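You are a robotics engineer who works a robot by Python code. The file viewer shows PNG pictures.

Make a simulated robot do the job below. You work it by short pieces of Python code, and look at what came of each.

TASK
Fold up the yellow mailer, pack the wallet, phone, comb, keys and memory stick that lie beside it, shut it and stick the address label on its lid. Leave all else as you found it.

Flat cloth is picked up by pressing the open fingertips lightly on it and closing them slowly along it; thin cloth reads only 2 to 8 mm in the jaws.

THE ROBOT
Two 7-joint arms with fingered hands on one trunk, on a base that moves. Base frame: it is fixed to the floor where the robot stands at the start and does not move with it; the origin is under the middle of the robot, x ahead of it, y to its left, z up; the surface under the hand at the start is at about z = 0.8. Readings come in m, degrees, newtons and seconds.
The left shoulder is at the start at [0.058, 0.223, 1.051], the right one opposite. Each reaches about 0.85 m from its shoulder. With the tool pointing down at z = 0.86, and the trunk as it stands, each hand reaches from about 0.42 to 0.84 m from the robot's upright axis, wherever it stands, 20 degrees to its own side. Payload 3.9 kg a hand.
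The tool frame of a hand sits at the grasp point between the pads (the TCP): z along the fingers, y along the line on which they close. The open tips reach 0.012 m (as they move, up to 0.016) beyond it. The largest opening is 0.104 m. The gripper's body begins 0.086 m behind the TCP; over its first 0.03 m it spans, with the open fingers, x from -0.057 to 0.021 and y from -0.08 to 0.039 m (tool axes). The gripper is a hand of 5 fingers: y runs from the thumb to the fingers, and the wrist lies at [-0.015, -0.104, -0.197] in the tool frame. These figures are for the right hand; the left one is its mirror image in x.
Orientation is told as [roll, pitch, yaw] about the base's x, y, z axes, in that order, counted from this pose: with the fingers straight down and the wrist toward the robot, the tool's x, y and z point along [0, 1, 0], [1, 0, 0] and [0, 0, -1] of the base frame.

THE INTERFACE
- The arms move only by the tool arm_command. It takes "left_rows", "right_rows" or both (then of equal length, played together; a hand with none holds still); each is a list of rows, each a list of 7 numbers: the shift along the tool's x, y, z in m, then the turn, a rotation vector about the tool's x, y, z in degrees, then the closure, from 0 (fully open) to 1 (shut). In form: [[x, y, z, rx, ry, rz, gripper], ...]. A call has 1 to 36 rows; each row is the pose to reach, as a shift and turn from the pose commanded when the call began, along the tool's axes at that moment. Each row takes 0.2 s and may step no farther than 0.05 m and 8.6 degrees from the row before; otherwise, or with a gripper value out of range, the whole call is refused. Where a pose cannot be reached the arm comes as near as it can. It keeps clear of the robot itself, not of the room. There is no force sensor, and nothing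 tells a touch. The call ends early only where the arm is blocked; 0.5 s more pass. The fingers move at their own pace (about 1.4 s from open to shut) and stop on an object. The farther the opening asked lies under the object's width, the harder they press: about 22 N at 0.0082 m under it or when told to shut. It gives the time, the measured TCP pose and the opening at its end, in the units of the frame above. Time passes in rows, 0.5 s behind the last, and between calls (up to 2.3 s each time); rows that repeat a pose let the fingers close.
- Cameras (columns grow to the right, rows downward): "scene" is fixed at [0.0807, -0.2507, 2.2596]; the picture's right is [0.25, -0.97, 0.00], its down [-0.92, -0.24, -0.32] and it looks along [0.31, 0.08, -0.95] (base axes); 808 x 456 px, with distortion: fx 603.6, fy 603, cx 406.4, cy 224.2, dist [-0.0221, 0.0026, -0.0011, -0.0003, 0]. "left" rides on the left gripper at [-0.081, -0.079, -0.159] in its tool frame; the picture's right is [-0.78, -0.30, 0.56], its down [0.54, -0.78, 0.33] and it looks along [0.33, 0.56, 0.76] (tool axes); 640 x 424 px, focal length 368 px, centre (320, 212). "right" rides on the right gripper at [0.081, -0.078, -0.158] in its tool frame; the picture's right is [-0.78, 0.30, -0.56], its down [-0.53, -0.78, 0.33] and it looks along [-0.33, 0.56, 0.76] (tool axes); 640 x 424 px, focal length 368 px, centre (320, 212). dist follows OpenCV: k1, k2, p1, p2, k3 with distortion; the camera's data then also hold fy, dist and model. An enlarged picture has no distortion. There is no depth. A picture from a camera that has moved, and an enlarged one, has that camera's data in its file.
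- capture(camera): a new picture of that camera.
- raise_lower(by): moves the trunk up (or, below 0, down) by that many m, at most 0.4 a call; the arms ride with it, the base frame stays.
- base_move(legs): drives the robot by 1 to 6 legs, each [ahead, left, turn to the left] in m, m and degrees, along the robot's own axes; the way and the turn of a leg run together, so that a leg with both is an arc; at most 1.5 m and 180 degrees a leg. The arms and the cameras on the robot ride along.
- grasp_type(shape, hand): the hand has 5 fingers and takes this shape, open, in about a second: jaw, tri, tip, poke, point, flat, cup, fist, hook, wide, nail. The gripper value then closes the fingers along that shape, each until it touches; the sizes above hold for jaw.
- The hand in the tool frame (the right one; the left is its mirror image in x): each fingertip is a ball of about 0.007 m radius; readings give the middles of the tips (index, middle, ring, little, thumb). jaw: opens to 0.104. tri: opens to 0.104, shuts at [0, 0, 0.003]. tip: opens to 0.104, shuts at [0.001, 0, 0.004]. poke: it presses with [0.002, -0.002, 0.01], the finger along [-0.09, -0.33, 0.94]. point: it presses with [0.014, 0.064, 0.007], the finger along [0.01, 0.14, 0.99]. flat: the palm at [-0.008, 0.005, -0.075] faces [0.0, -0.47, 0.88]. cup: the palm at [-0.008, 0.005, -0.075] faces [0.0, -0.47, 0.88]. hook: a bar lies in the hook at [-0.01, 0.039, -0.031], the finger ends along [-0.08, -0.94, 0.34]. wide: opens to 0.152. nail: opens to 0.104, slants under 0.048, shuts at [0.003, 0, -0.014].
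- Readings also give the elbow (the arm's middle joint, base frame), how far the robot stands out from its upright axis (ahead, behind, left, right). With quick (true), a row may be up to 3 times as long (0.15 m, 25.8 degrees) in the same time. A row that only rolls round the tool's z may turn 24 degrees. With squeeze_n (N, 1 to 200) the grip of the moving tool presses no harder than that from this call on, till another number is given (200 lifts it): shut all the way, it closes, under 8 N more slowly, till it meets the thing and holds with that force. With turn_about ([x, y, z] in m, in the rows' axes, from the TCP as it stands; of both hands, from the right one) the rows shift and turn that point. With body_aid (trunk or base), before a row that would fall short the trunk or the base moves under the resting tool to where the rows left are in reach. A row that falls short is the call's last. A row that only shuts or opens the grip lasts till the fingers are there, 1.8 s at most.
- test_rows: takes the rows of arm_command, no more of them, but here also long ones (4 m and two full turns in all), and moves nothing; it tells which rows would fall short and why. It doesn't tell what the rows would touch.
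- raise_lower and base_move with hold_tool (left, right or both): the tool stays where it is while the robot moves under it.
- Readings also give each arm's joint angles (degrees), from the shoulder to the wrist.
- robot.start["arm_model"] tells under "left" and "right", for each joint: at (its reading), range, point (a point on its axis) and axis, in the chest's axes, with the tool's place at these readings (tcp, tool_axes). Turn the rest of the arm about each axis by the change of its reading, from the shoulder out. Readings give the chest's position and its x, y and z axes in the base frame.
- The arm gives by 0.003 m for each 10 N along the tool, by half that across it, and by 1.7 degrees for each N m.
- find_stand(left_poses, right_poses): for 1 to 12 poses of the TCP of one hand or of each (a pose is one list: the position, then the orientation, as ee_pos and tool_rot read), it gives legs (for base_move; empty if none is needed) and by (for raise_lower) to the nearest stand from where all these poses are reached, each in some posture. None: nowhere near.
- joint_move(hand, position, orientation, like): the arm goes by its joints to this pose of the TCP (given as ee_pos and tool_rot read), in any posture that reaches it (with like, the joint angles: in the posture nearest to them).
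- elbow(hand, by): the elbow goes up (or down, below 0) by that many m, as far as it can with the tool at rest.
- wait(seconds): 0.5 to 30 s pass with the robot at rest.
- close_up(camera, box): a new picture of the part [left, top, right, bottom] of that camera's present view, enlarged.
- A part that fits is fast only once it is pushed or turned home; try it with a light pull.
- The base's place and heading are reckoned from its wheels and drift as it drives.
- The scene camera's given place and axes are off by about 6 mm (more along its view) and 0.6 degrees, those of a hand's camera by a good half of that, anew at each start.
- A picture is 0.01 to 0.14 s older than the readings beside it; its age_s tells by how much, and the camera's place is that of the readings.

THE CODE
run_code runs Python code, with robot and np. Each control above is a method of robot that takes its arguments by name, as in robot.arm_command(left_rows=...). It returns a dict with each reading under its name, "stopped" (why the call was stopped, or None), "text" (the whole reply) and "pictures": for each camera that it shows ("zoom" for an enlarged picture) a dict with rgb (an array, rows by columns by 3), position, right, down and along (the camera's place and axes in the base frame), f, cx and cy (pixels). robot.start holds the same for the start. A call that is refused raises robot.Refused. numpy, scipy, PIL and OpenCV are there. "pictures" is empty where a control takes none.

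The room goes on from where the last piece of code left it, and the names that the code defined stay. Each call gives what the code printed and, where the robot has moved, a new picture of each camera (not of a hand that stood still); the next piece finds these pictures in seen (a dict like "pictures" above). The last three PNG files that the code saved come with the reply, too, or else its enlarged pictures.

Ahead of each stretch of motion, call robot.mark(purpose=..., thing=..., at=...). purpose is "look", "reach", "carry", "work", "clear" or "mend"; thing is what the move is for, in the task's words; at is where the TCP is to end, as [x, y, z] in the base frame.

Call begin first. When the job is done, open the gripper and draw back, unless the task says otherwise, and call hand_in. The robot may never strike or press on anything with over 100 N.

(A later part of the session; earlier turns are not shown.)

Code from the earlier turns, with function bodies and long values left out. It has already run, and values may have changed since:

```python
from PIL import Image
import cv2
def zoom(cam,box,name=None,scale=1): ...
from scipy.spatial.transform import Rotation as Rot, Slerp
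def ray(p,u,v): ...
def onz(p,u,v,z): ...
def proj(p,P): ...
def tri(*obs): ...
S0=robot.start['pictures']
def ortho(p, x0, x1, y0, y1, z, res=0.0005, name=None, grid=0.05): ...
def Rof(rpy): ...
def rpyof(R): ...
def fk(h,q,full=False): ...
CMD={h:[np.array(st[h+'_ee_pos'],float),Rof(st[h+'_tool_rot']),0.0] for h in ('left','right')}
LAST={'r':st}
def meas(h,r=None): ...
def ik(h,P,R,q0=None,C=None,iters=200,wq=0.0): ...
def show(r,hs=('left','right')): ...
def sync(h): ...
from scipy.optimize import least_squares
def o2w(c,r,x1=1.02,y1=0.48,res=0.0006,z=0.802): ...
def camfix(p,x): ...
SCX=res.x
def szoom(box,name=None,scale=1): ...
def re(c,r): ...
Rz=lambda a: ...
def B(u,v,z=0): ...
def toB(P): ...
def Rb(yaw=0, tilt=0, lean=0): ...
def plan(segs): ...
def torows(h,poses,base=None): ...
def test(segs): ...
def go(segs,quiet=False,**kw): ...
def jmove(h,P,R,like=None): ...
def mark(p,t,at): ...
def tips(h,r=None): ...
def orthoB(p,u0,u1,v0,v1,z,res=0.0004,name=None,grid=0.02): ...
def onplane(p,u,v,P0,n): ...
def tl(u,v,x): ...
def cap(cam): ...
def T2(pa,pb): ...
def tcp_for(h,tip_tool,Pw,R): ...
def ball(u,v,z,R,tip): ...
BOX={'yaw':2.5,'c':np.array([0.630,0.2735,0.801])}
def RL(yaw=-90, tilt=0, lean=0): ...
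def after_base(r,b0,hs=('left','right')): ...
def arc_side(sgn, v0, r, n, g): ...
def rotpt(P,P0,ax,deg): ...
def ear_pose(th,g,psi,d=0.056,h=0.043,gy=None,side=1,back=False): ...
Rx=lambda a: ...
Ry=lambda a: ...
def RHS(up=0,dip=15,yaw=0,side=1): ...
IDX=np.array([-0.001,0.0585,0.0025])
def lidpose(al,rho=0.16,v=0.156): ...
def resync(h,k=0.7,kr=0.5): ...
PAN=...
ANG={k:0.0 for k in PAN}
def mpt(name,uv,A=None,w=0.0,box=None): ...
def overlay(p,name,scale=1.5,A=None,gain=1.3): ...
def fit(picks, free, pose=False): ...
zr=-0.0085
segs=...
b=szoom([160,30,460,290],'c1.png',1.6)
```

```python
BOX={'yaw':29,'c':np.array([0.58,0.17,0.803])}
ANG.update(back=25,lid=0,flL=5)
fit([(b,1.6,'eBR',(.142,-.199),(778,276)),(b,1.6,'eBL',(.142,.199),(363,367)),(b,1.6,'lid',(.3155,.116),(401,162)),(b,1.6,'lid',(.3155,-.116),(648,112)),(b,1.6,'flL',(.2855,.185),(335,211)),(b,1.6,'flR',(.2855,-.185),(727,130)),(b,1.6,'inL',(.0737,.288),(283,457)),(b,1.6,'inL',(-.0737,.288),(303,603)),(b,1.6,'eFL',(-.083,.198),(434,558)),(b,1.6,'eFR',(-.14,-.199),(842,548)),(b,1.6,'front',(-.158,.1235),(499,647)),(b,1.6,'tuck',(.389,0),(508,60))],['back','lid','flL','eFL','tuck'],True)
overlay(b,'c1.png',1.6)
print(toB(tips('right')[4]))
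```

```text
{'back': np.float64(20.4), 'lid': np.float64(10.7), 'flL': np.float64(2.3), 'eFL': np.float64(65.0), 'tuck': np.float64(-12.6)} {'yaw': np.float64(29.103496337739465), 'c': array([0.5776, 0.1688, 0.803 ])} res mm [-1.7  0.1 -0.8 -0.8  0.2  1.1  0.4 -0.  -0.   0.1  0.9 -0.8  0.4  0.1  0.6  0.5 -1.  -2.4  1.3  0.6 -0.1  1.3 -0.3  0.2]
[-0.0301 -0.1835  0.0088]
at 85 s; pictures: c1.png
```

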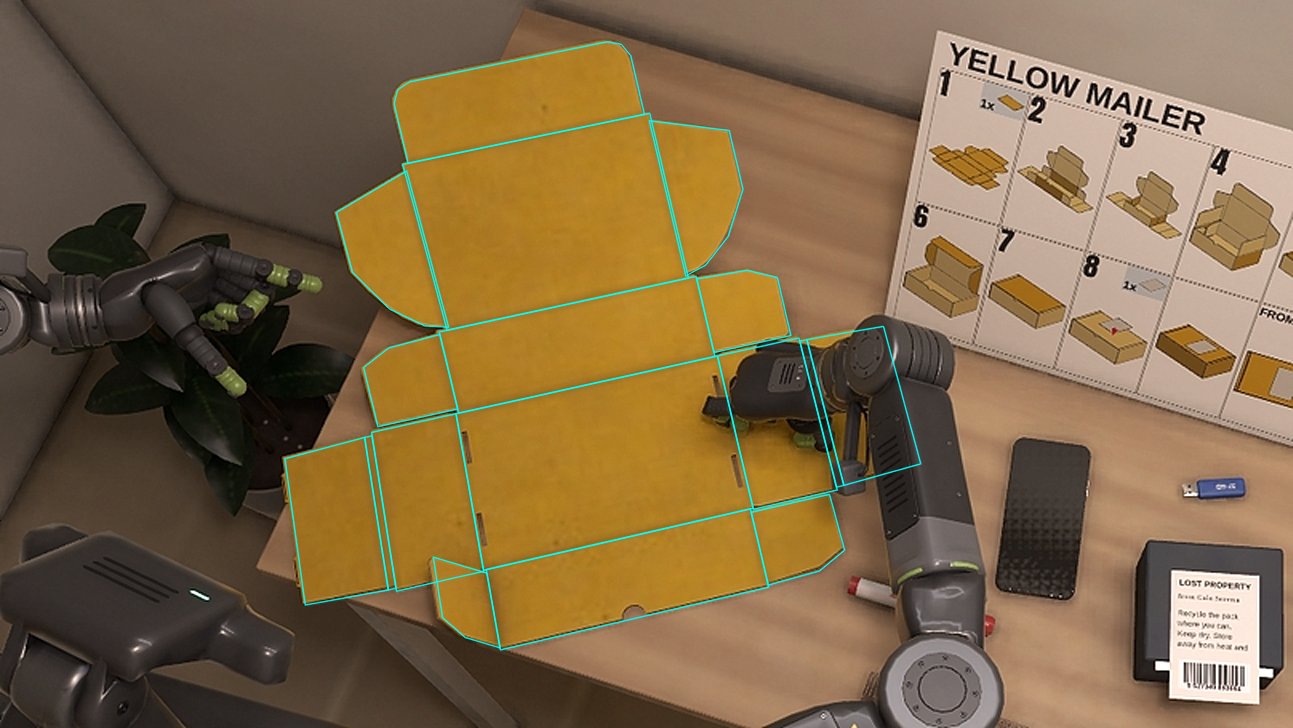

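```python
ANG.update(back=25,lid=2,tuck=0,flL=2)
def lidpose(al,rho=0.16,v=0.147):
    up=np.interp(al,[0,90,160],[25,8,5]); yw=np.interp(al,[20,70,110,160],[-5,-15,-35,-55]); dip=np.interp(al,[0,90,150],[12,15,30])
    R=RHS(up,dip,yw); a=np.radians(al)
    return ball(0.081+rho*np.cos(a),v,rho*np.sin(a),R,IDX),R
r=LAST['r']
for sh in ([-0.08,-0.05,0],[-0.11,-0.09,0]):
    C=(np.array(r['chest position'])+sh,np.array(r['chest axes']).T); print(sh)
    q=None
    for al in (18,50,90,120,140,160):
        P,R=lidpose(al); q,e,pp=ik('left',P,R,q,C); print(al,q.round(),round(e,4),pp[3],'thumb',toB(P+R@[0,-0.06,0.002]),'heel',toB(P+R@[0.058,0.0,-0.06]))
    for P,R in (ear_pose(0,64,15),ear_pose(90,90,80),(B(0,.14,.095),RL(-90,60)),(B(0,.12,.03),RL(-90,0)),(B(.06,.25,.01),RL(-110,35))):
        q,e,pp=ik('left',P,R,[60,60,-50,110,110,-60,-30],C); print('L',q.round(),round(e,4))
    for P,R in ((B(-.03,-.25,0),RL(45)),(B(-.08,-.05,.06),RL(10)),(B(0,-.03,0),RL(50)),(B(.05,-.17,.03),RL(30))):
        q,e,pp=ik('right',P,R,None,C); print('R',q.round(),round(e,4))
d=np.abs(cap('scene')['rgb'].astype(int)-S0['scene']['rgb']).sum(2)
Image.fromarray(np.clip(d*2,0,255).astype(np.uint8)[20:330,370:640]).resize((810,930)).save('c1.png')
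```

```text
[-0.08, -0.05, 0]
18 [ 65.  56. -64. 103.  41. -28. 132.] 0.0 [0.2561 0.7077 0.9425] thumb [0.1223 0.1478 0.0912] heel [0.1633 0.2216 0.0306]
50 [ 72.  62. -65. 114.  49. -29. 126.] 0.0 [0.2411 0.7283 0.9777] thumb [0.0702 0.1622 0.1526] heel [0.1264 0.2299 0.0973]
90 [ 78.  71. -71. 126.  64. -21. 107.] 0.0 [0.2077 0.7497 1.0077] thumb [-0.027   0.1935  0.1751] heel [0.0521 0.2415 0.1276]
120 [ 82.  73. -77. 131.  88. -23.  77.] 0.0 [0.2012 0.7535 1.0187] thumb [-0.0934  0.2177  0.1506] heel [-0.0007  0.2482  0.1147]
140 [ 80.  72. -80. 133.  92. -24.  64.] 0.0 [0.2053 0.7511 1.0111] thumb [-0.1255  0.2301  0.1129] heel [-0.027   0.2484  0.0849]
160 [ 74.  69. -82. 130. 102. -24.  42.] 0.0 [0.2124 0.7453 0.9929] thumb [-0.1406  0.2413  0.0631] heel [-0.0394  0.2454  0.0395]
L [ 31.  25. -34. 142.  34. -74.  -1.] 0.0287
L [ 78.  38. -63. 107.  84. -69.   6.] 0.0
L [ 30.  47. -30. 118. 121. -20. -65.] 0.0
L [ 77.  37. -65. 109.  73. -69.   5.] 0.0
L [ 44.  58. -38.  94. 131. -61. -75.] 0.0
R [ 93.  37. -85.  44. 121. -74. -74.] 0.0001
R [106.  53. -96. 115.  76. -54.  29.] 0.0
R [ 95.  34. -92.  81. 110. -55. -41.] 0.0
R [ 97.  31. -90.  54. 114. -59. -43.] 0.0
[-0.11, -0.09, 0]
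18 [ 76.  58. -76.  94.  56. -18. 122.] 0.0001 [0.2344 0.6737 0.9757] thumb [0.1223 0.1478 0.0912] heel [0.1633 0.2216 0.0306]
50 [ 84.  65. -79. 105.  65. -20. 113.] 0.0001 [0.2111 0.6945 1.0093] thumb [0.0702 0.1622 0.1526] heel [0.1264 0.2299 0.0973]
90 [ 89.  73. -83. 118.  95. -16.  77.] 0.0 [0.1712 0.7144 1.0301] thumb [-0.027   0.1935  0.1751] heel [0.0521 0.2415 0.1276]
120 [ 85.  75. -79. 123. 113. -24.  51.] 0.0 [0.16   0.718  1.0261] thumb [-0.0934  0.2177  0.1506] heel [-0.0007  0.2482  0.1147]
140 [ 81.  74. -80. 125. 115. -27.  39.] 0.0 [0.1617 0.7168 1.0182] thumb [-0.1255  0.2301  0.1129] heel [-0.027   0.2484  0.0849]
160 [ 74.  72. -80. 122. 122. -29.  21.] 0.0001 [0.1699 0.7114 0.9995] thumb [-0.1406  0.2413  0.0631] heel [-0.0394  0.2454  0.0395]
L [ 41.  48. -43. 142.  39. -56.  12.] 0.0113
L [ 78.  41. -61. 101.  88. -70.  -4.] 0.0
L [ 30.  47. -25. 110. 130. -29. -72.] 0.0001
L [ 77.  41. -63. 103.  78. -68.  -5.] 0.0
L [ 48.  56. -37.  83. 133. -69. -79.] 0.0002
R [ 93.  27. -85.  31. 122. -75. -76.] 0.0001
R [107.  44. -98. 107.  76. -52.  31.] 0.0
R [ 95.  25. -91.  70. 111. -56. -42.] 0.0
R [ 97.  20. -89.  39. 115. -61. -47.] 0.0
at 87 s; pictures: c1.png
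```

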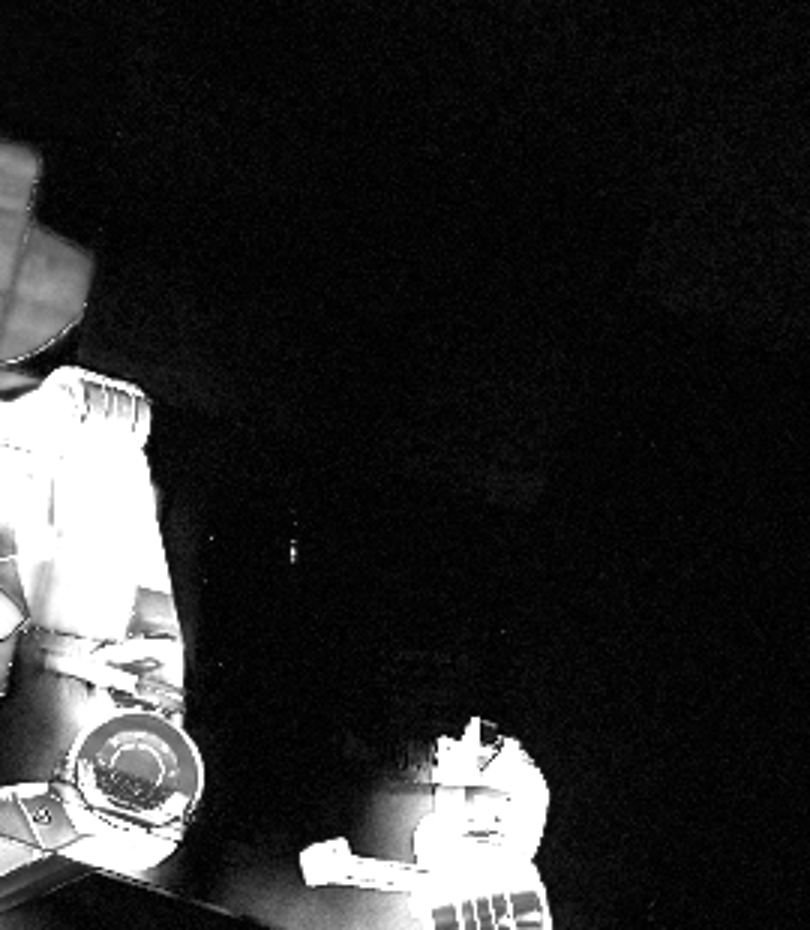

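```python
def chest_for(x,y,hd):
    r=LAST['r']; b=r['robot x, y, heading']; Rr_=Rz(hd-b[2])
    return (np.r_[x,y,0]+Rr_@(np.array(r['chest position'])-np.r_[b[0],b[1],0]),Rr_@np.array(r['chest axes']).T)
def lidpose(al,rho=0.16,v=0.147,yend=-35):
    up=np.interp(al,[0,90,160],[25,8,5]); yw=np.interp(al,[20,70,160],[0,-8,yend]); dip=np.interp(al,[0,90,150],[12,15,22])
    R=RHS(up,dip,yw); a=np.radians(al)
    return ball(0.081+rho*np.cos(a),v,rho*np.sin(a),R,IDX),R
KL=[lidpose(18),lidpose(90),lidpose(150),ear_pose(0,64,15),(B(0,.14,.095),RL(-90,60)),(B(0,.12,.03),RL(-90,0)),(B(.06,.25,.01),RL(-100,35))]
KR=[(B(-.03,-.25,0),RL(45)),(B(-.08,-.05,.06),RL(10)),(B(0,-.03,0),RL(50))]
for cand in ((0,0.18,0),(0.0,0.1,10),(0.03,0.05,12),(0.03,-0.02,20),(0.07,-0.09,29)):
    C=chest_for(*cand); print(cand)
    print(' L',[(int(q[3]),round(e,3)) for q,e,_ in (ik('left',P,R,[65,55,-60,105,100,-45,20],C) for P,R in KL)])
    print(' R',[(int(q[3]),round(e,3),p[3].round(2)) for q,e,p in (ik('right',P,R,None,C) for P,R in KR)])
```

```text
(0, 0.18, 0)
 L [(97, np.float64(0.0)), (126, np.float64(0.0)), (137, np.float64(0.0)), (142, np.float64(0.012)), (110, np.float64(0.0)), (102, np.float64(0.0)), (91, np.float64(0.0))]
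 R [(34, np.float64(0.0), array([ 0.36, -0.18,  1.02])), (108, np.float64(0.0), array([ 0.31, -0.25,  1.08])), (71, np.float64(0.0), array([ 0.36, -0.17,  1.03]))]
(0.0, 0.1, 10)
 L [(81, np.float64(0.0)), (113, np.float64(0.0)), (125, np.float64(0.0)), (136, np.float64(0.0)), (96, np.float64(0.0)), (92, np.float64(0.0)), (71, np.float64(0.0))]
 R [(59, np.float64(0.0), array([ 0.38, -0.28,  1.02])), (113, np.float64(0.0), array([ 0.37, -0.28,  1.08])), (78, np.float64(0.0), array([ 0.41, -0.21,  1.04]))]
(0.03, 0.05, 12)
 L [(81, np.float64(0.0)), (112, np.float64(0.0)), (124, np.float64(0.0)), (138, np.float64(0.0)), (95, np.float64(0.0)), (96, np.float64(0.0)), (67, np.float64(0.0))]
 R [(74, np.float64(0.0), array([ 0.41, -0.34,  1.03])), (117, np.float64(0.0), array([ 0.43, -0.29,  1.08])), (84, np.float64(0.0), array([ 0.45, -0.23,  1.04]))]
(0.03, -0.02, 20)
 L [(61, np.float64(0.0)), (96, np.float64(0.0)), (109, np.float64(0.0)), (125, np.float64(0.0)), (78, np.float64(0.0)), (82, np.float64(0.0)), (33, np.float64(0.0))]
 R [(82, np.float64(0.0), array([ 0.44, -0.38,  1.03])), (116, np.float64(0.0), array([ 0.48, -0.29,  1.08])), (84, np.float64(0.0), array([ 0.49, -0.25,  1.05]))]
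(0.07, -0.09, 29)
 L [(42, np.float64(0.0)), (83, np.float64(0.0)), (97, np.float64(0.0)), (116, np.float64(0.0)), (63, np.float64(0.0)), (74, np.float64(0.0)), (12, np.float64(0.026))]
 R [(98, np.float64(0.0), array([ 0.51, -0.43,  1.04])), (120, np.float64(0.0), array([ 0.56, -0.28,  1.08])), (92, np.float64(0.0), array([ 0.56, -0.26,  1.06]))]
at 87 s; pictures: none, as the robot has not moved
```

```python
mark('mend','yellow mailer',B(-.03,-.25,.04))
r=go([{'r':(CMD['right'][0]+[0,0.004,0.015],None,None),'n':1},{'r':(CMD['right'][0]+[0.02,0.004,0.055],RL(45-11),None)}])
resync('right'); resync('left')
def bmove(legs):
    r0=LAST['r']; pre={h:meas(h,r0) for h in CMD}; b0=np.array(r0['robot x, y, heading'])
    r=robot.base_move(legs=legs); b1=np.array(r['robot x, y, heading'])
    angs=[Rot.from_matrix(meas(h,r)[1]@pre[h][1].T).as_rotvec(degrees=True)[2] for h in CMD]+[b1[2]-b0[2]]
    Rd=Rz(np.mean(angs)); t=np.mean([meas(h,r)[0]-Rd@pre[h][0] for h in CMD],0); t[2]=0
    for h in CMD: CMD[h][0]=Rd@CMD[h][0]+t; CMD[h][1]=Rd@CMD[h][1]
    show(r); print(b1,r['chest position']); return r
r=bmove([[-0.1155,-0.182,11.3]])
overlay(cap('left'),'c1.png',2); overlay(cap('right'),'c2.png',2)
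```

```text
right [0.6592 0.0221 0.8451] [0.0, -0.3, 62.9] gap 0.042 err mm [-2.1 -0.1 -1.4] deg [ 0.3 -0.1 -0.2] q [97.2, 58.3, -88.0, 90.5, 110.1, -58.6, -37.0]
left [0.4283 0.3271 0.9493] [-74.8, 6.4, 1.9] gap 0.0953 err mm [1.1 0.2 2. ] deg [ 0.1  0.  -0.1] q [59.7, 77.2, -55.5, 117.1, 137.3, -29.2, 25.6]
right [ 0.6002 -0.058   0.845 ] [0.1, -0.4, 74.2] gap 0.042 err mm [-1.4 -0.6 -0.5] deg [ 0.3  0.  -0.1] q [97.2, 58.4, -88.0, 90.5, 110.2, -58.6, -37.1]
[ 0.0129  0.0803 11.1   ] [0.033, 0.0829, 1.057]
at 92 s; pictures: scene, right, left, c1.png, c2.png
```

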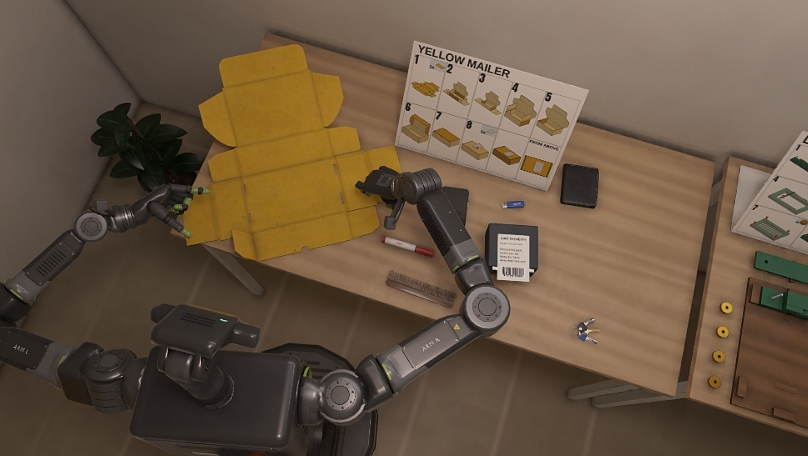

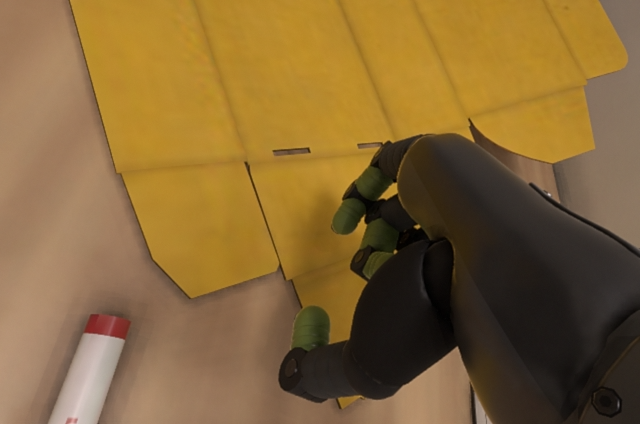

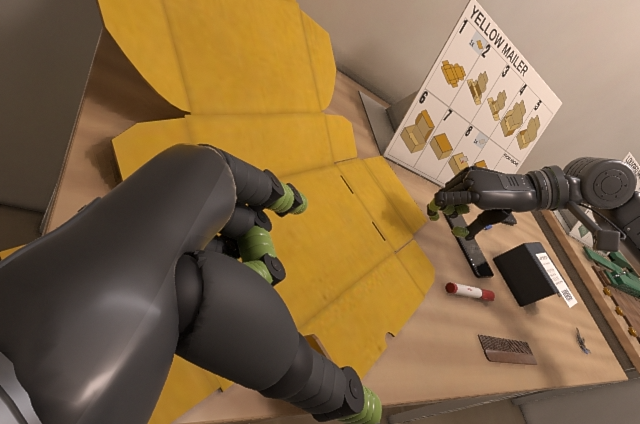

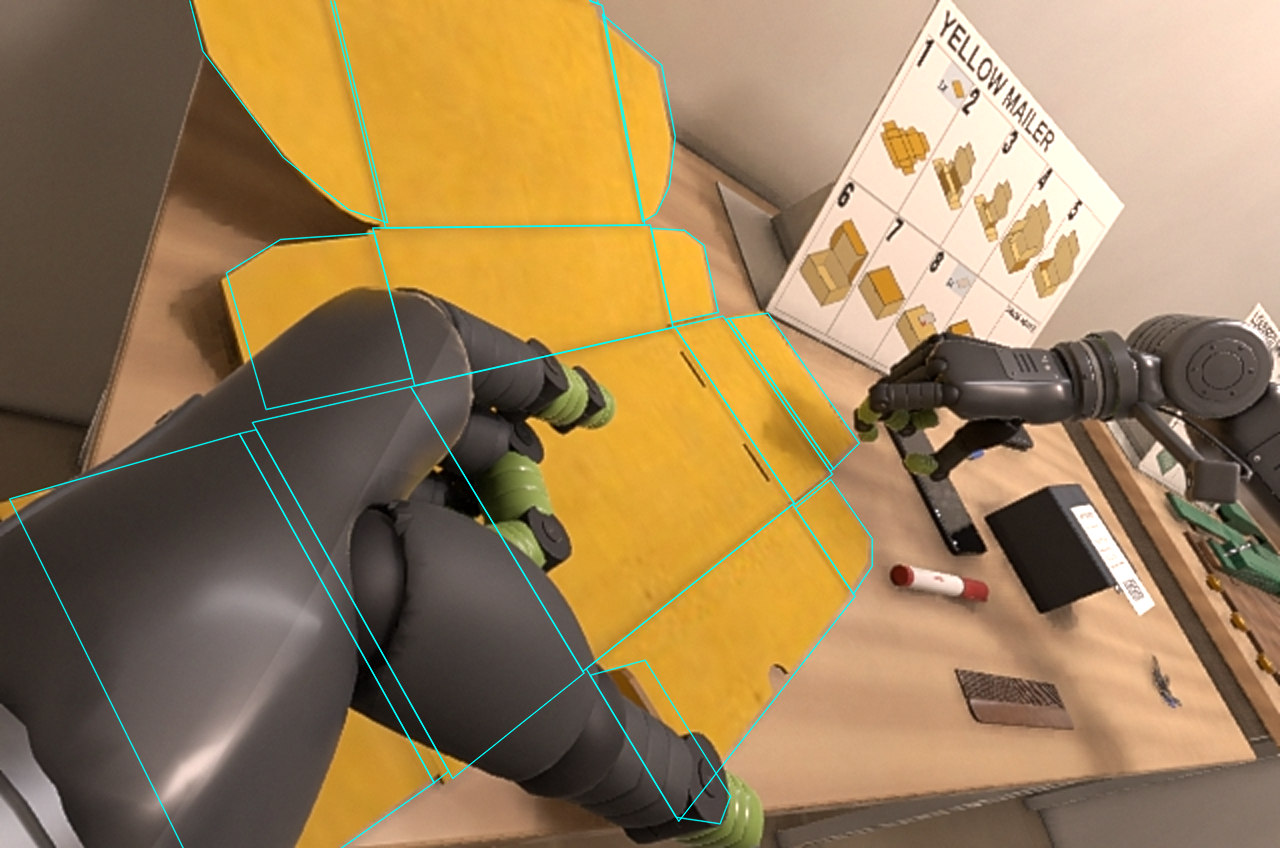

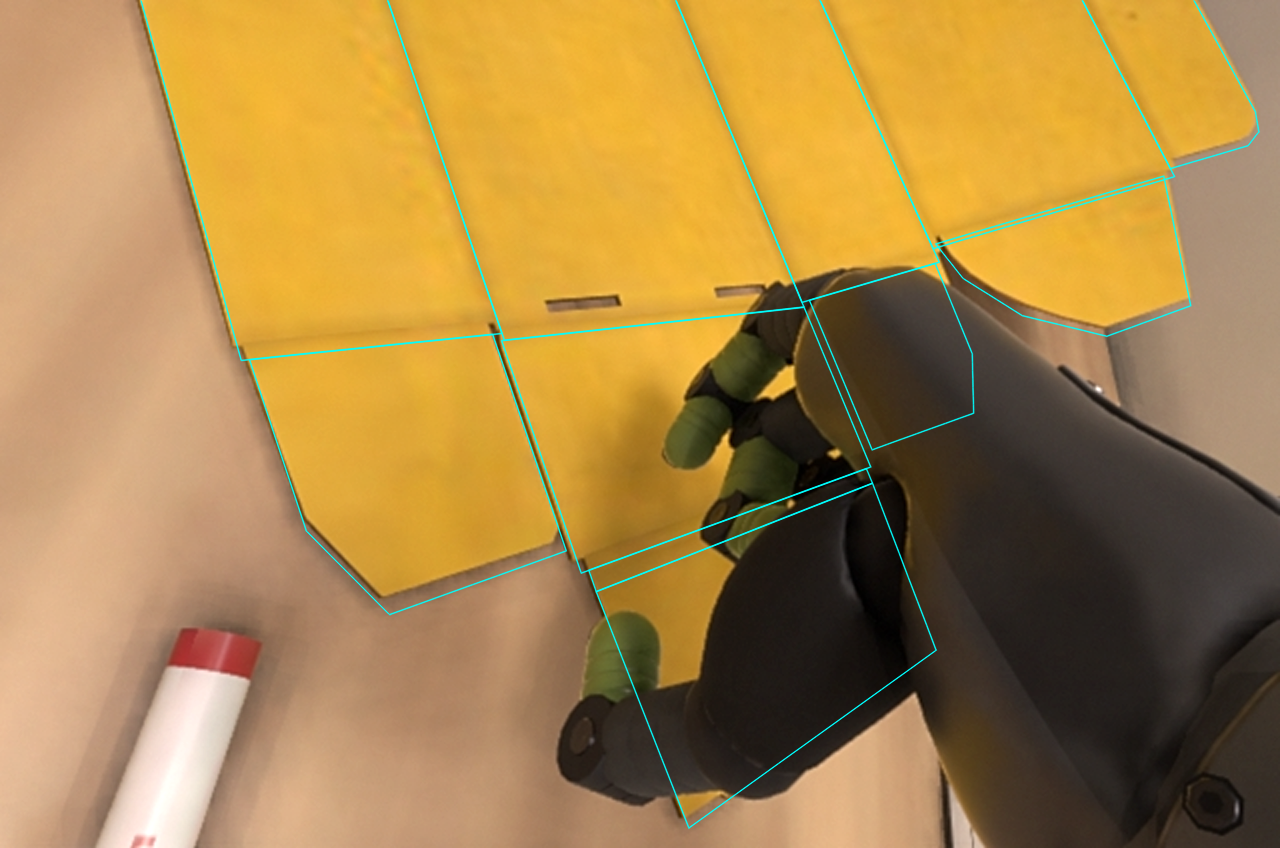

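```python
HOFF={'right':(0.0023,0.0028),'left':(0.001,-0.0024)}
def hfix(p,h):
    R=meas(h)[1]; q=dict(p)
    ax={'right':([-0.78,0.30,-0.56],[-0.53,-0.78,0.33]),'left':([-0.78,-0.30,0.56],[0.54,-0.78,0.33])}[h]
    q['position']=np.array(p['position'])+R@(np.array(ax[0])*HOFF[h][0]+np.array(ax[1])*HOFF[h][1]); return q
def cap(cam):
    p=robot.capture(camera=cam)['pictures'][cam]
    return camfix(p,SCX) if cam=='scene' else hfix(p,cam)
def hzoom(h,box,name=None,scale=1): return hfix(zoom(h,box,name,scale),h)
BOX['c']=B(-0.001,0.002,0)
P,R=lidpose(17)
Pout=P+Rz(BOX['yaw'])@np.array([0,0.06,0])
mark('mend','yellow mailer',P)
segs=[{'r':(B(-.028,-.25,.012),RL(45),0.6),'l':(Pout+[0,0,0.03],R,0)},
      {'r':(B(-.028,-.25,-.004),None,None),'l':(Pout,None,None),'v':0.015},
      {'r':(B(-.028,-.25,-.0135),None,None),'l':(P,None,None),'v':0.02}]
test(segs); r=go(segs)
print([toB(t) for t in tips('left')[[0,4]]],[toB(t) for t in tips('right')[[0,4]]])
b=szoom([160,30,460,290]); overlay(b,'c1.png',1.6)
```

```text
11 rows: every row is in reach
left fingertips at the last pose, as now bent (base frame): [[0.708, 0.411, 0.852], [0.635, 0.424, 0.875], [0.621, 0.429, 0.864], [0.612, 0.434, 0.855], [0.618, 0.352, 0.893]]
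right fingertips at the last pose, as now bent (base frame): [[0.678, -0.035, 0.804], [0.679, -0.069, 0.837], [0.694, -0.076, 0.845], [0.704, -0.08, 0.852], [0.663, -0.09, 0.805]]
left [0.665  0.3853 0.8691] [-76.6, 21.2, 33.9] gap 0.0953 err mm [ 3.   1.4 -1.5] deg [-0.1 -0.1 -0.1] q [83.9, 50.0, -86.0, 81.3, 92.8, -13.8, 87.5]
right [ 0.6716 -0.0612  0.7961] [0.0, -0.5, 74.1] gap 0.0415 err mm [-1.3  0.7  6.6] deg [ 0.5 -0.1 -0. ] q [91.7, 47.3, -86.8, 67.4, 114.8, -59.4, -52.1]
[array([0.2335, 0.1446, 0.0462]), array([0.1267, 0.1379, 0.0881])] [array([-0.0105, -0.2286,  0.0076]), array([-0.0509, -0.2679,  0.0075])]
at 95 s; pictures: scene, right, left, c1.png
```

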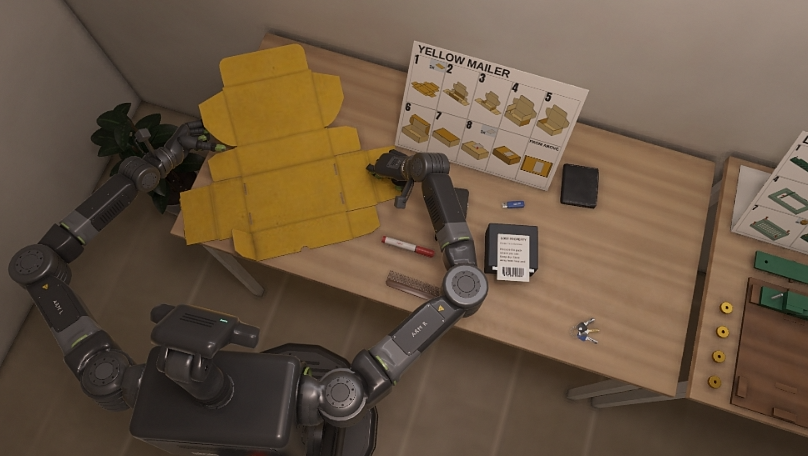

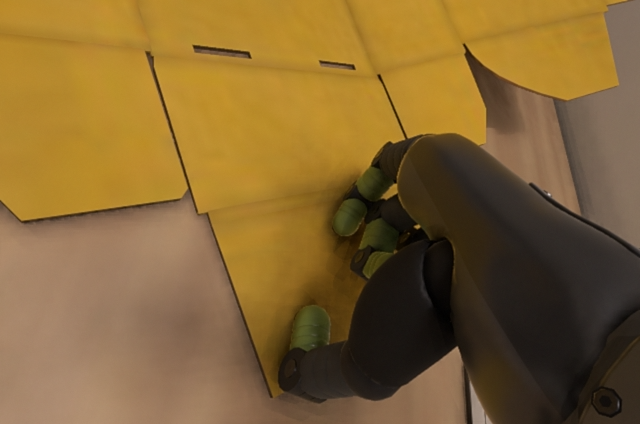

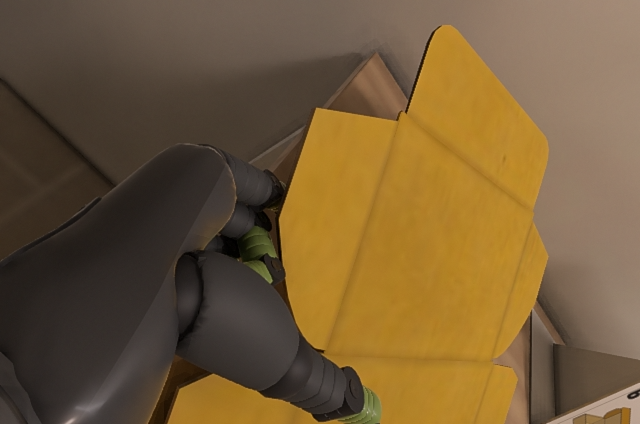

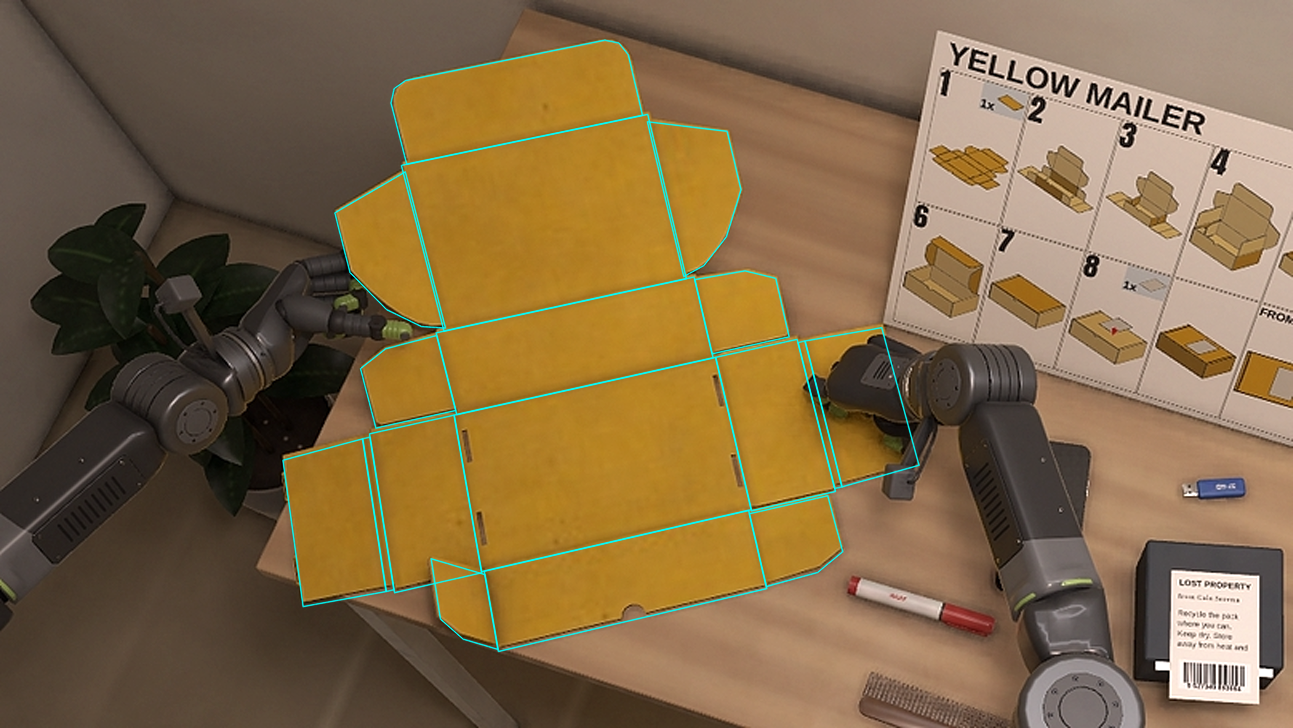

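```python
resync('left',0.5)
mark('work','yellow mailer',lidpose(108)[0])
r=go([{'l':lidpose(al)} for al in (23,30,38,46,54,62,70,78,86,94,101,108)])
ANG.update(back=102,lid=8,flL=22)
b=szoom([160,30,460,290]); overlay(b,'c1.png',1.6)
```

```text
left [0.4736 0.3063 0.9634] [-72.8, 6.8, 12.2] gap 0.0956 err mm [-0.8  1.7  1.4] deg [-0.  -0.1  0.4] q [85.9, 73.0, -80.2, 120.1, 101.8, -17.8, 67.1]
at 98 s; pictures: scene, left, c1.png
```

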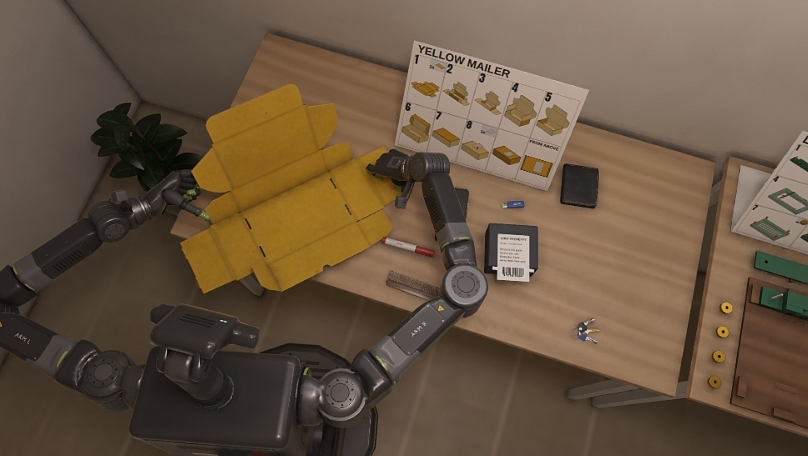

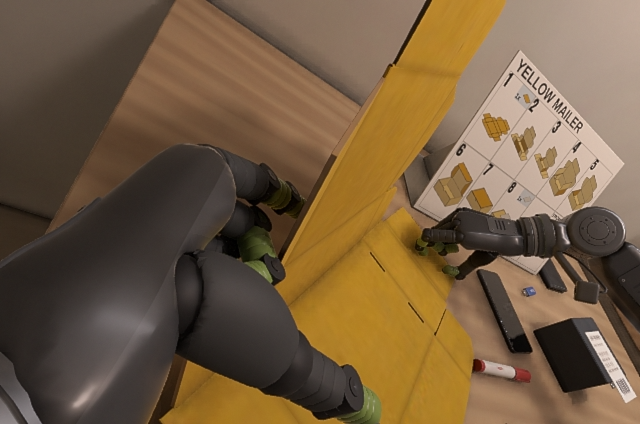

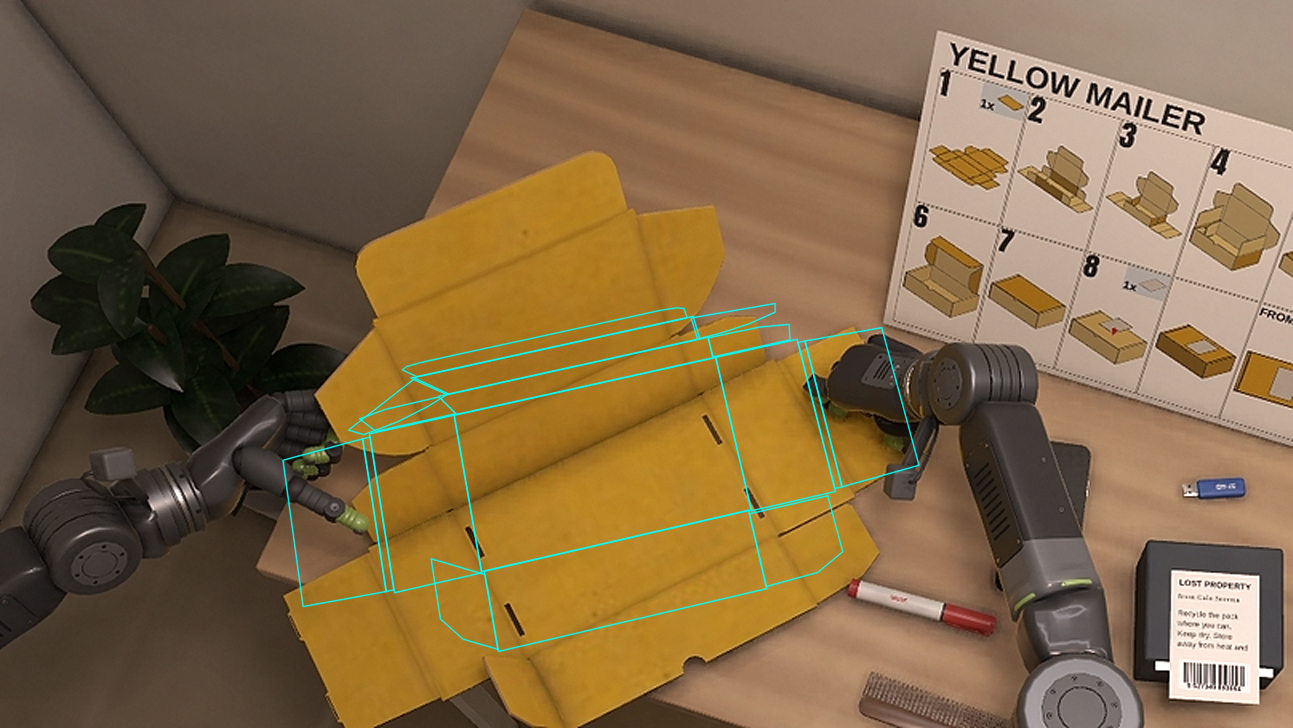

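```python
b=szoom([160,60,460,320],'c1.png',1.6)
c=szoom([350,200,450,280],'c2.png',1.2)
```

```text
at 101 s; pictures: c1.png, c2.png
```

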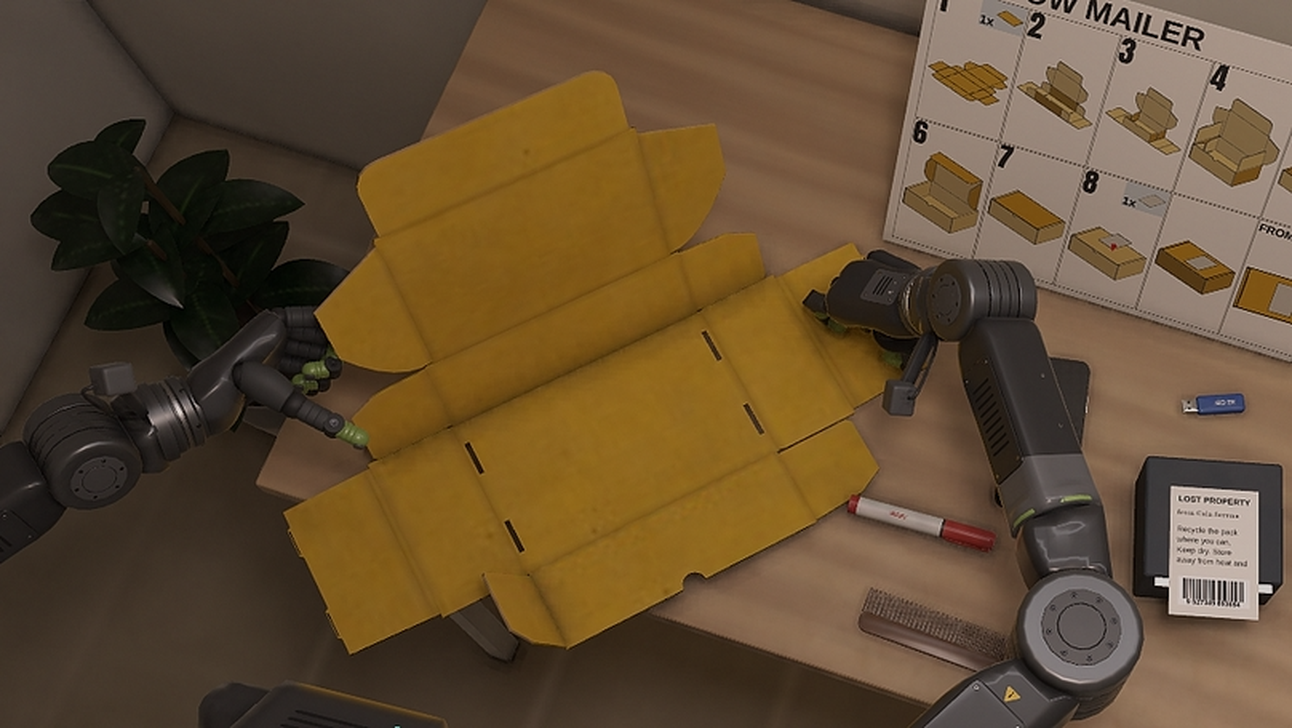

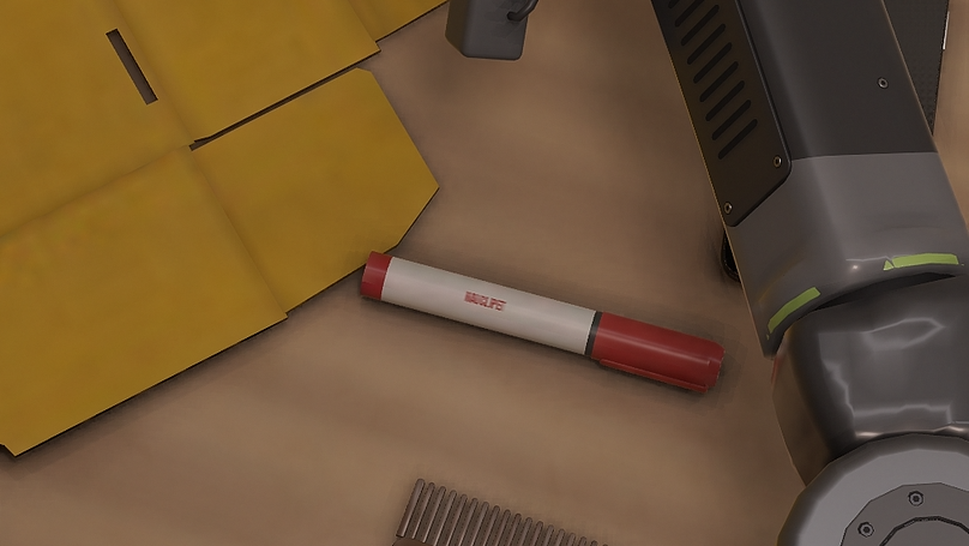

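```python
BOX={'yaw':42,'c':np.array([0.53,0.12,0.803])}
ANG.update(back=70,lid=5,flL=15)
fit([(b,1.6,'eBR',(.142,-.199),(755,233)),(b,1.6,'lid',(.3155,.116),(373,239)),(b,1.6,'lid',(.3155,-.116),(635,128)),(b,1.6,'flL',(.2855,.185),(314,313)),(b,1.6,'flR',(.2855,-.185),(715,124)),(b,1.6,'inL',(.0737,.288),(284,513)),(b,1.6,'inL',(-.0737,.288),(351,655)),(b,1.6,'eFL',(-.083,.198),(486,573)),(b,1.6,'eFR',(-.14,-.199),(879,467)),(b,1.6,'front',(-.158,.1235),(567,648)),(b,1.6,'inR',(.0737,-.288),(855,243)),(b,1.6,'back',(.1595,.1235),(425,366)),(b,1.6,'back',(.1595,-.1235),(677,252))],['back','lid','flL','eFL'],True)
overlay(b,'c1.png',1.6)
show(robot.capture(camera='right'))
print([toB(t) for t in tips('right')[[0,4]]],[toB(t) for t in tips('left')[[0,4]]])
overlay(cap('right'),'c2.png',2)
```

```text
{'back': np.float64(65.0), 'lid': np.float64(7.7), 'flL': np.float64(13.9), 'eFL': np.float64(66.0)} {'yaw': np.float64(42.62241673770265), 'c': array([0.5225, 0.1335, 0.803 ])} res mm [ 3.4 -2.  -6.   5.8 -8.2  2.5 -3.6  3.3 -5.7 -0.4 11.  -4.8  4.2 -5.5 -2.2 -3.2  1.   4.6 -1.7 -0.2  5.4  2.2  2.5 -0.6  2.3 -1.4]
Traceback (most recent call last):
  File "code58", line 6, in <module>
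    show(robot.capture(camera='right'))
    ~~~~^^^^^^^^^^^^^^^^^^^^^^^^^^^^^^^
  File "code9", line 6, in show
    p,R=meas(h,r)
        ~~~~^^^^^
  File "code8", line 6, in meas
    r=r or LAST['r']; return np.array(r[h+'_ee_pos'],float),Rof(r[h+'_tool_rot'])
                                      ~^^^^^^^^^^^^^
KeyError: 'left_ee_pos'
at 103 s; pictures: c1.png
```

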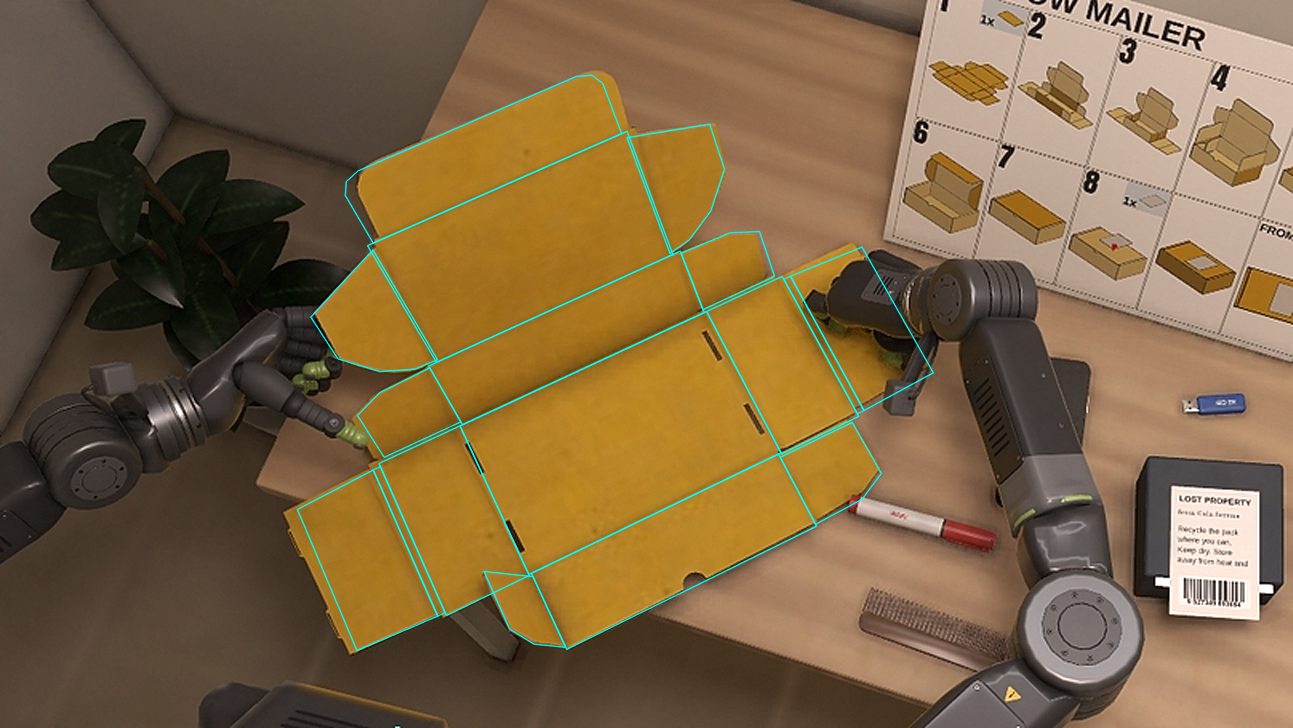

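```python
LAST['r']=r
print([toB(t) for t in tips('left')[[0,4]]])
def lp(al,rho,v,yw,up=20):
    R=RHS(up,13,yw); a=np.radians(al)
    return ball(0.081+rho*np.cos(a),v,rho*np.sin(a),R,IDX),R
mark('mend','yellow mailer',lp(24,.16,.147,-13)[0])
r=go([{'l':lp(58,.178,.142,-22,12),'v':0.02},{'l':lp(47,.17,.145,-18,16),'v':0.02},{'l':lp(35,.165,.147,-15,20),'v':0.02},{'l':lp(23,.16,.147,-13,25),'v':0.02}])
b=szoom([160,60,460,320],'c1.png',1.6)
```

```text
[array([0.1231, 0.1312, 0.1545]), array([0.0283, 0.1889, 0.1676])]
left [0.5454 0.3673 0.8915] [-75.7, 24.1, 35.4] gap 0.092 err mm [-0.5  0.   2.2] deg [ 0.1 -0.2 -0.2] q [76.1, 67.6, -78.1, 111.8, 54.0, -21.4, 128.9]
at 105 s; pictures: scene, left, c1.png
```

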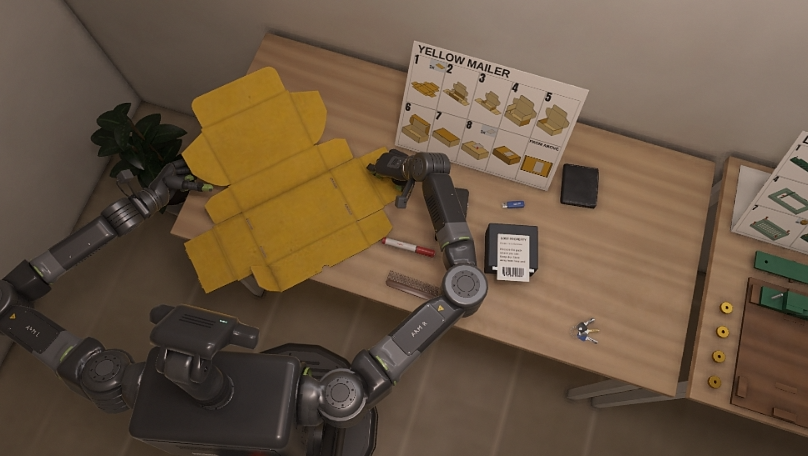

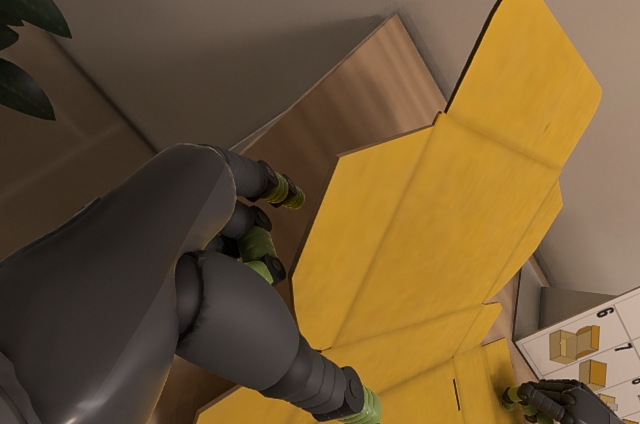

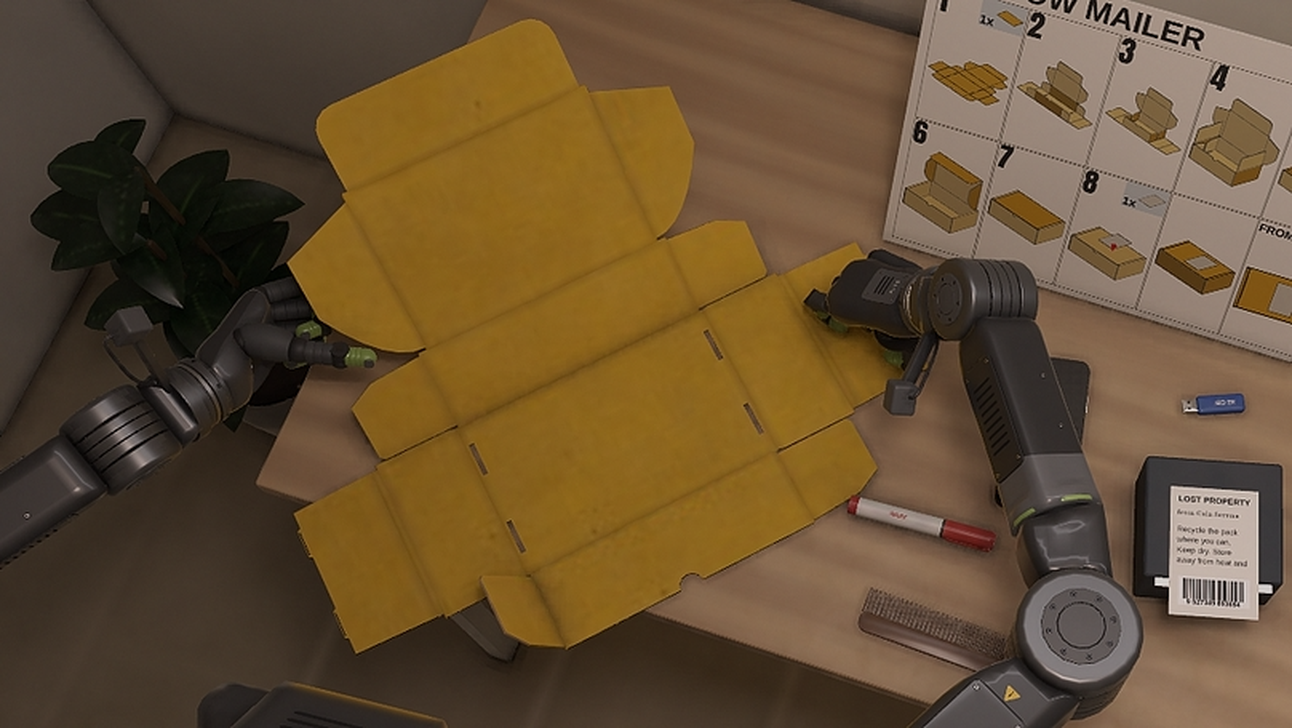

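```python
ANG.update(back=38,lid=2,flL=2)
fit([(b,1.6,'eBR',(.142,-.199),(745,221)),(b,1.6,'eBL',(.142,.199),(352,409)),(b,1.6,'lid',(.3155,.116),(341,193)),(b,1.6,'lid',(.3155,-.116),(586,85)),(b,1.6,'flL',(.2855,.185),(287,262)),(b,1.6,'flR',(.2855,-.185),(668,87)),(b,1.6,'inL',(.0737,.288),(294,513)),(b,1.6,'inL',(-.0737,.288),(355,654)),(b,1.6,'eFL',(-.083,.198),(483,576)),(b,1.6,'eFR',(-.14,-.199),(877,466)),(b,1.6,'front',(-.158,.1235),(566,648)),(b,1.6,'inR',(.0737,-.288),(856,243)),(b,1.6,'back',(.1595,.1235),(419,355)),(b,1.6,'back',(.1595,-.1235),(665,240))],['back','lid','flL','eFL'],True)
overlay(cap('left'),'c1.png',2)
def lidpose(al,rho=0.16,v=0.147,yend=-40):
    up=np.interp(al,[0,90,160],[25,8,5]); yw=np.interp(al,[20,70,160],[-12,-18,yend]); dip=np.interp(al,[0,90,150],[12,15,22])
    R=RHS(up,dip,yw); a=np.radians(al)
    return ball(0.081+rho*np.cos(a),v,rho*np.sin(a),R,IDX),R
KL=[lidpose(30),lidpose(90),lidpose(125),lidpose(150),(B(0.02,.03,0),RL(-90,0)),(B(0,.25,.01),RL(-90,35)),(B(0,.14,.095),RL(-90,60)),(B(0,.12,.03),RL(-90,0)),(B(-.05,.15,.03),RL(-90,0))]
KR=[(B(-.045,.02,0),RL(90,0,45)),(B(-.115,0,.012),RL(0,35)),(B(-.12,.13,0),RL(60,0)),(B(0,-.03,0),RL(50)),(B(.07,-.17,.03),RL(30))]
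for cand in ((0.013,0.08,11),(-0.06,0.03,12),(-0.04,-0.02,18),(-0.02,-0.06,24)):
    C=chest_for(*cand); print(cand)
    print(' L',[(int(q[3]),float(round(e,3))) for q,e,_ in (ik('left',P,R,[65,55,-60,105,100,-45,20],C) for P,R in KL)])
    print(' R',[(int(q[3]),float(round(e,3)),p[3].round(2)) for q,e,p in (ik('right',P,R,None,C) for P,R in KR)])
```

```text
{'back': np.float64(46.4), 'lid': np.float64(-7.0), 'flL': np.float64(16.8), 'eFL': np.float64(64.0)} {'yaw': np.float64(43.56909365715352), 'c': array([0.5212, 0.1355, 0.803 ])} res mm [ 0.9 -0.1 -1.8 -0.2  0.4  1.5 -1.  -0.4  0.  -0.   0.9 -2.6 -0.1  0.6  1.1 -0.  -1.5 -2.1  1.1  2.4  0.3  1.2 -0.9 -0.3 -0.2  0.7  0.9 -1. ]
(0.013, 0.08, 11)
 L [(115, 0.0), (139, 0.0), (142, 0.03), (142, 0.033), (100, 0.0), (133, 0.0), (128, 0.0), (119, 0.0), (131, 0.0)]
 R [(116, 0.0, array([ 0.36, -0.33,  0.98])), (142, 0.005, array([ 0.27, -0.39,  0.94])), (124, 0.0, array([ 0.41, -0.25,  1.03])), (89, 0.0, array([ 0.41, -0.25,  1.03])), (58, 0.0, array([ 0.43, -0.22,  1.04]))]
(-0.06, 0.03, 12)
 L [(94, 0.0), (120, 0.0), (132, 0.0), (134, 0.0), (80, 0.0), (115, 0.0), (110, 0.0), (101, 0.0), (115, 0.0)]
 R [(98, 0.0, array([ 0.32, -0.32,  0.97])), (129, 0.0, array([ 0.24, -0.39,  0.9 ])), (106, 0.0, array([ 0.36, -0.25,  1.03])), (64, 0.0, array([ 0.37, -0.22,  1.02])), (4, 0.011, array([ 0.37, -0.12,  1.04]))]
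(-0.04, -0.02, 18)
 L [(86, 0.0), (114, 0.0), (126, 0.0), (128, 0.0), (78, 0.0), (108, 0.0), (105, 0.0), (98, 0.0), (112, 0.0)]
 R [(104, 0.0, array([ 0.38, -0.34,  0.98])), (133, 0.0, array([ 0.31, -0.39,  0.9 ])), (108, 0.0, array([ 0.41, -0.25,  1.04])), (72, 0.0, array([ 0.41, -0.25,  1.03])), (33, 0.0, array([ 0.41, -0.19,  1.04]))]
(-0.02, -0.06, 24)
 L [(78, 0.0), (107, 0.0), (120, 0.0), (122, 0.0), (75, 0.0), (100, 0.0), (98, 0.0), (94, 0.0), (108, 0.0)]
 R [(109, 0.0, array([ 0.43, -0.34,  1.  ])), (136, 0.0, array([ 0.37, -0.39,  0.89])), (110, 0.0, array([ 0.45, -0.24,  1.04])), (80, 0.0, array([ 0.45, -0.27,  1.03])), (51, 0.0, array([ 0.45, -0.25,  1.04]))]
at 107 s; pictures: c1.png
```

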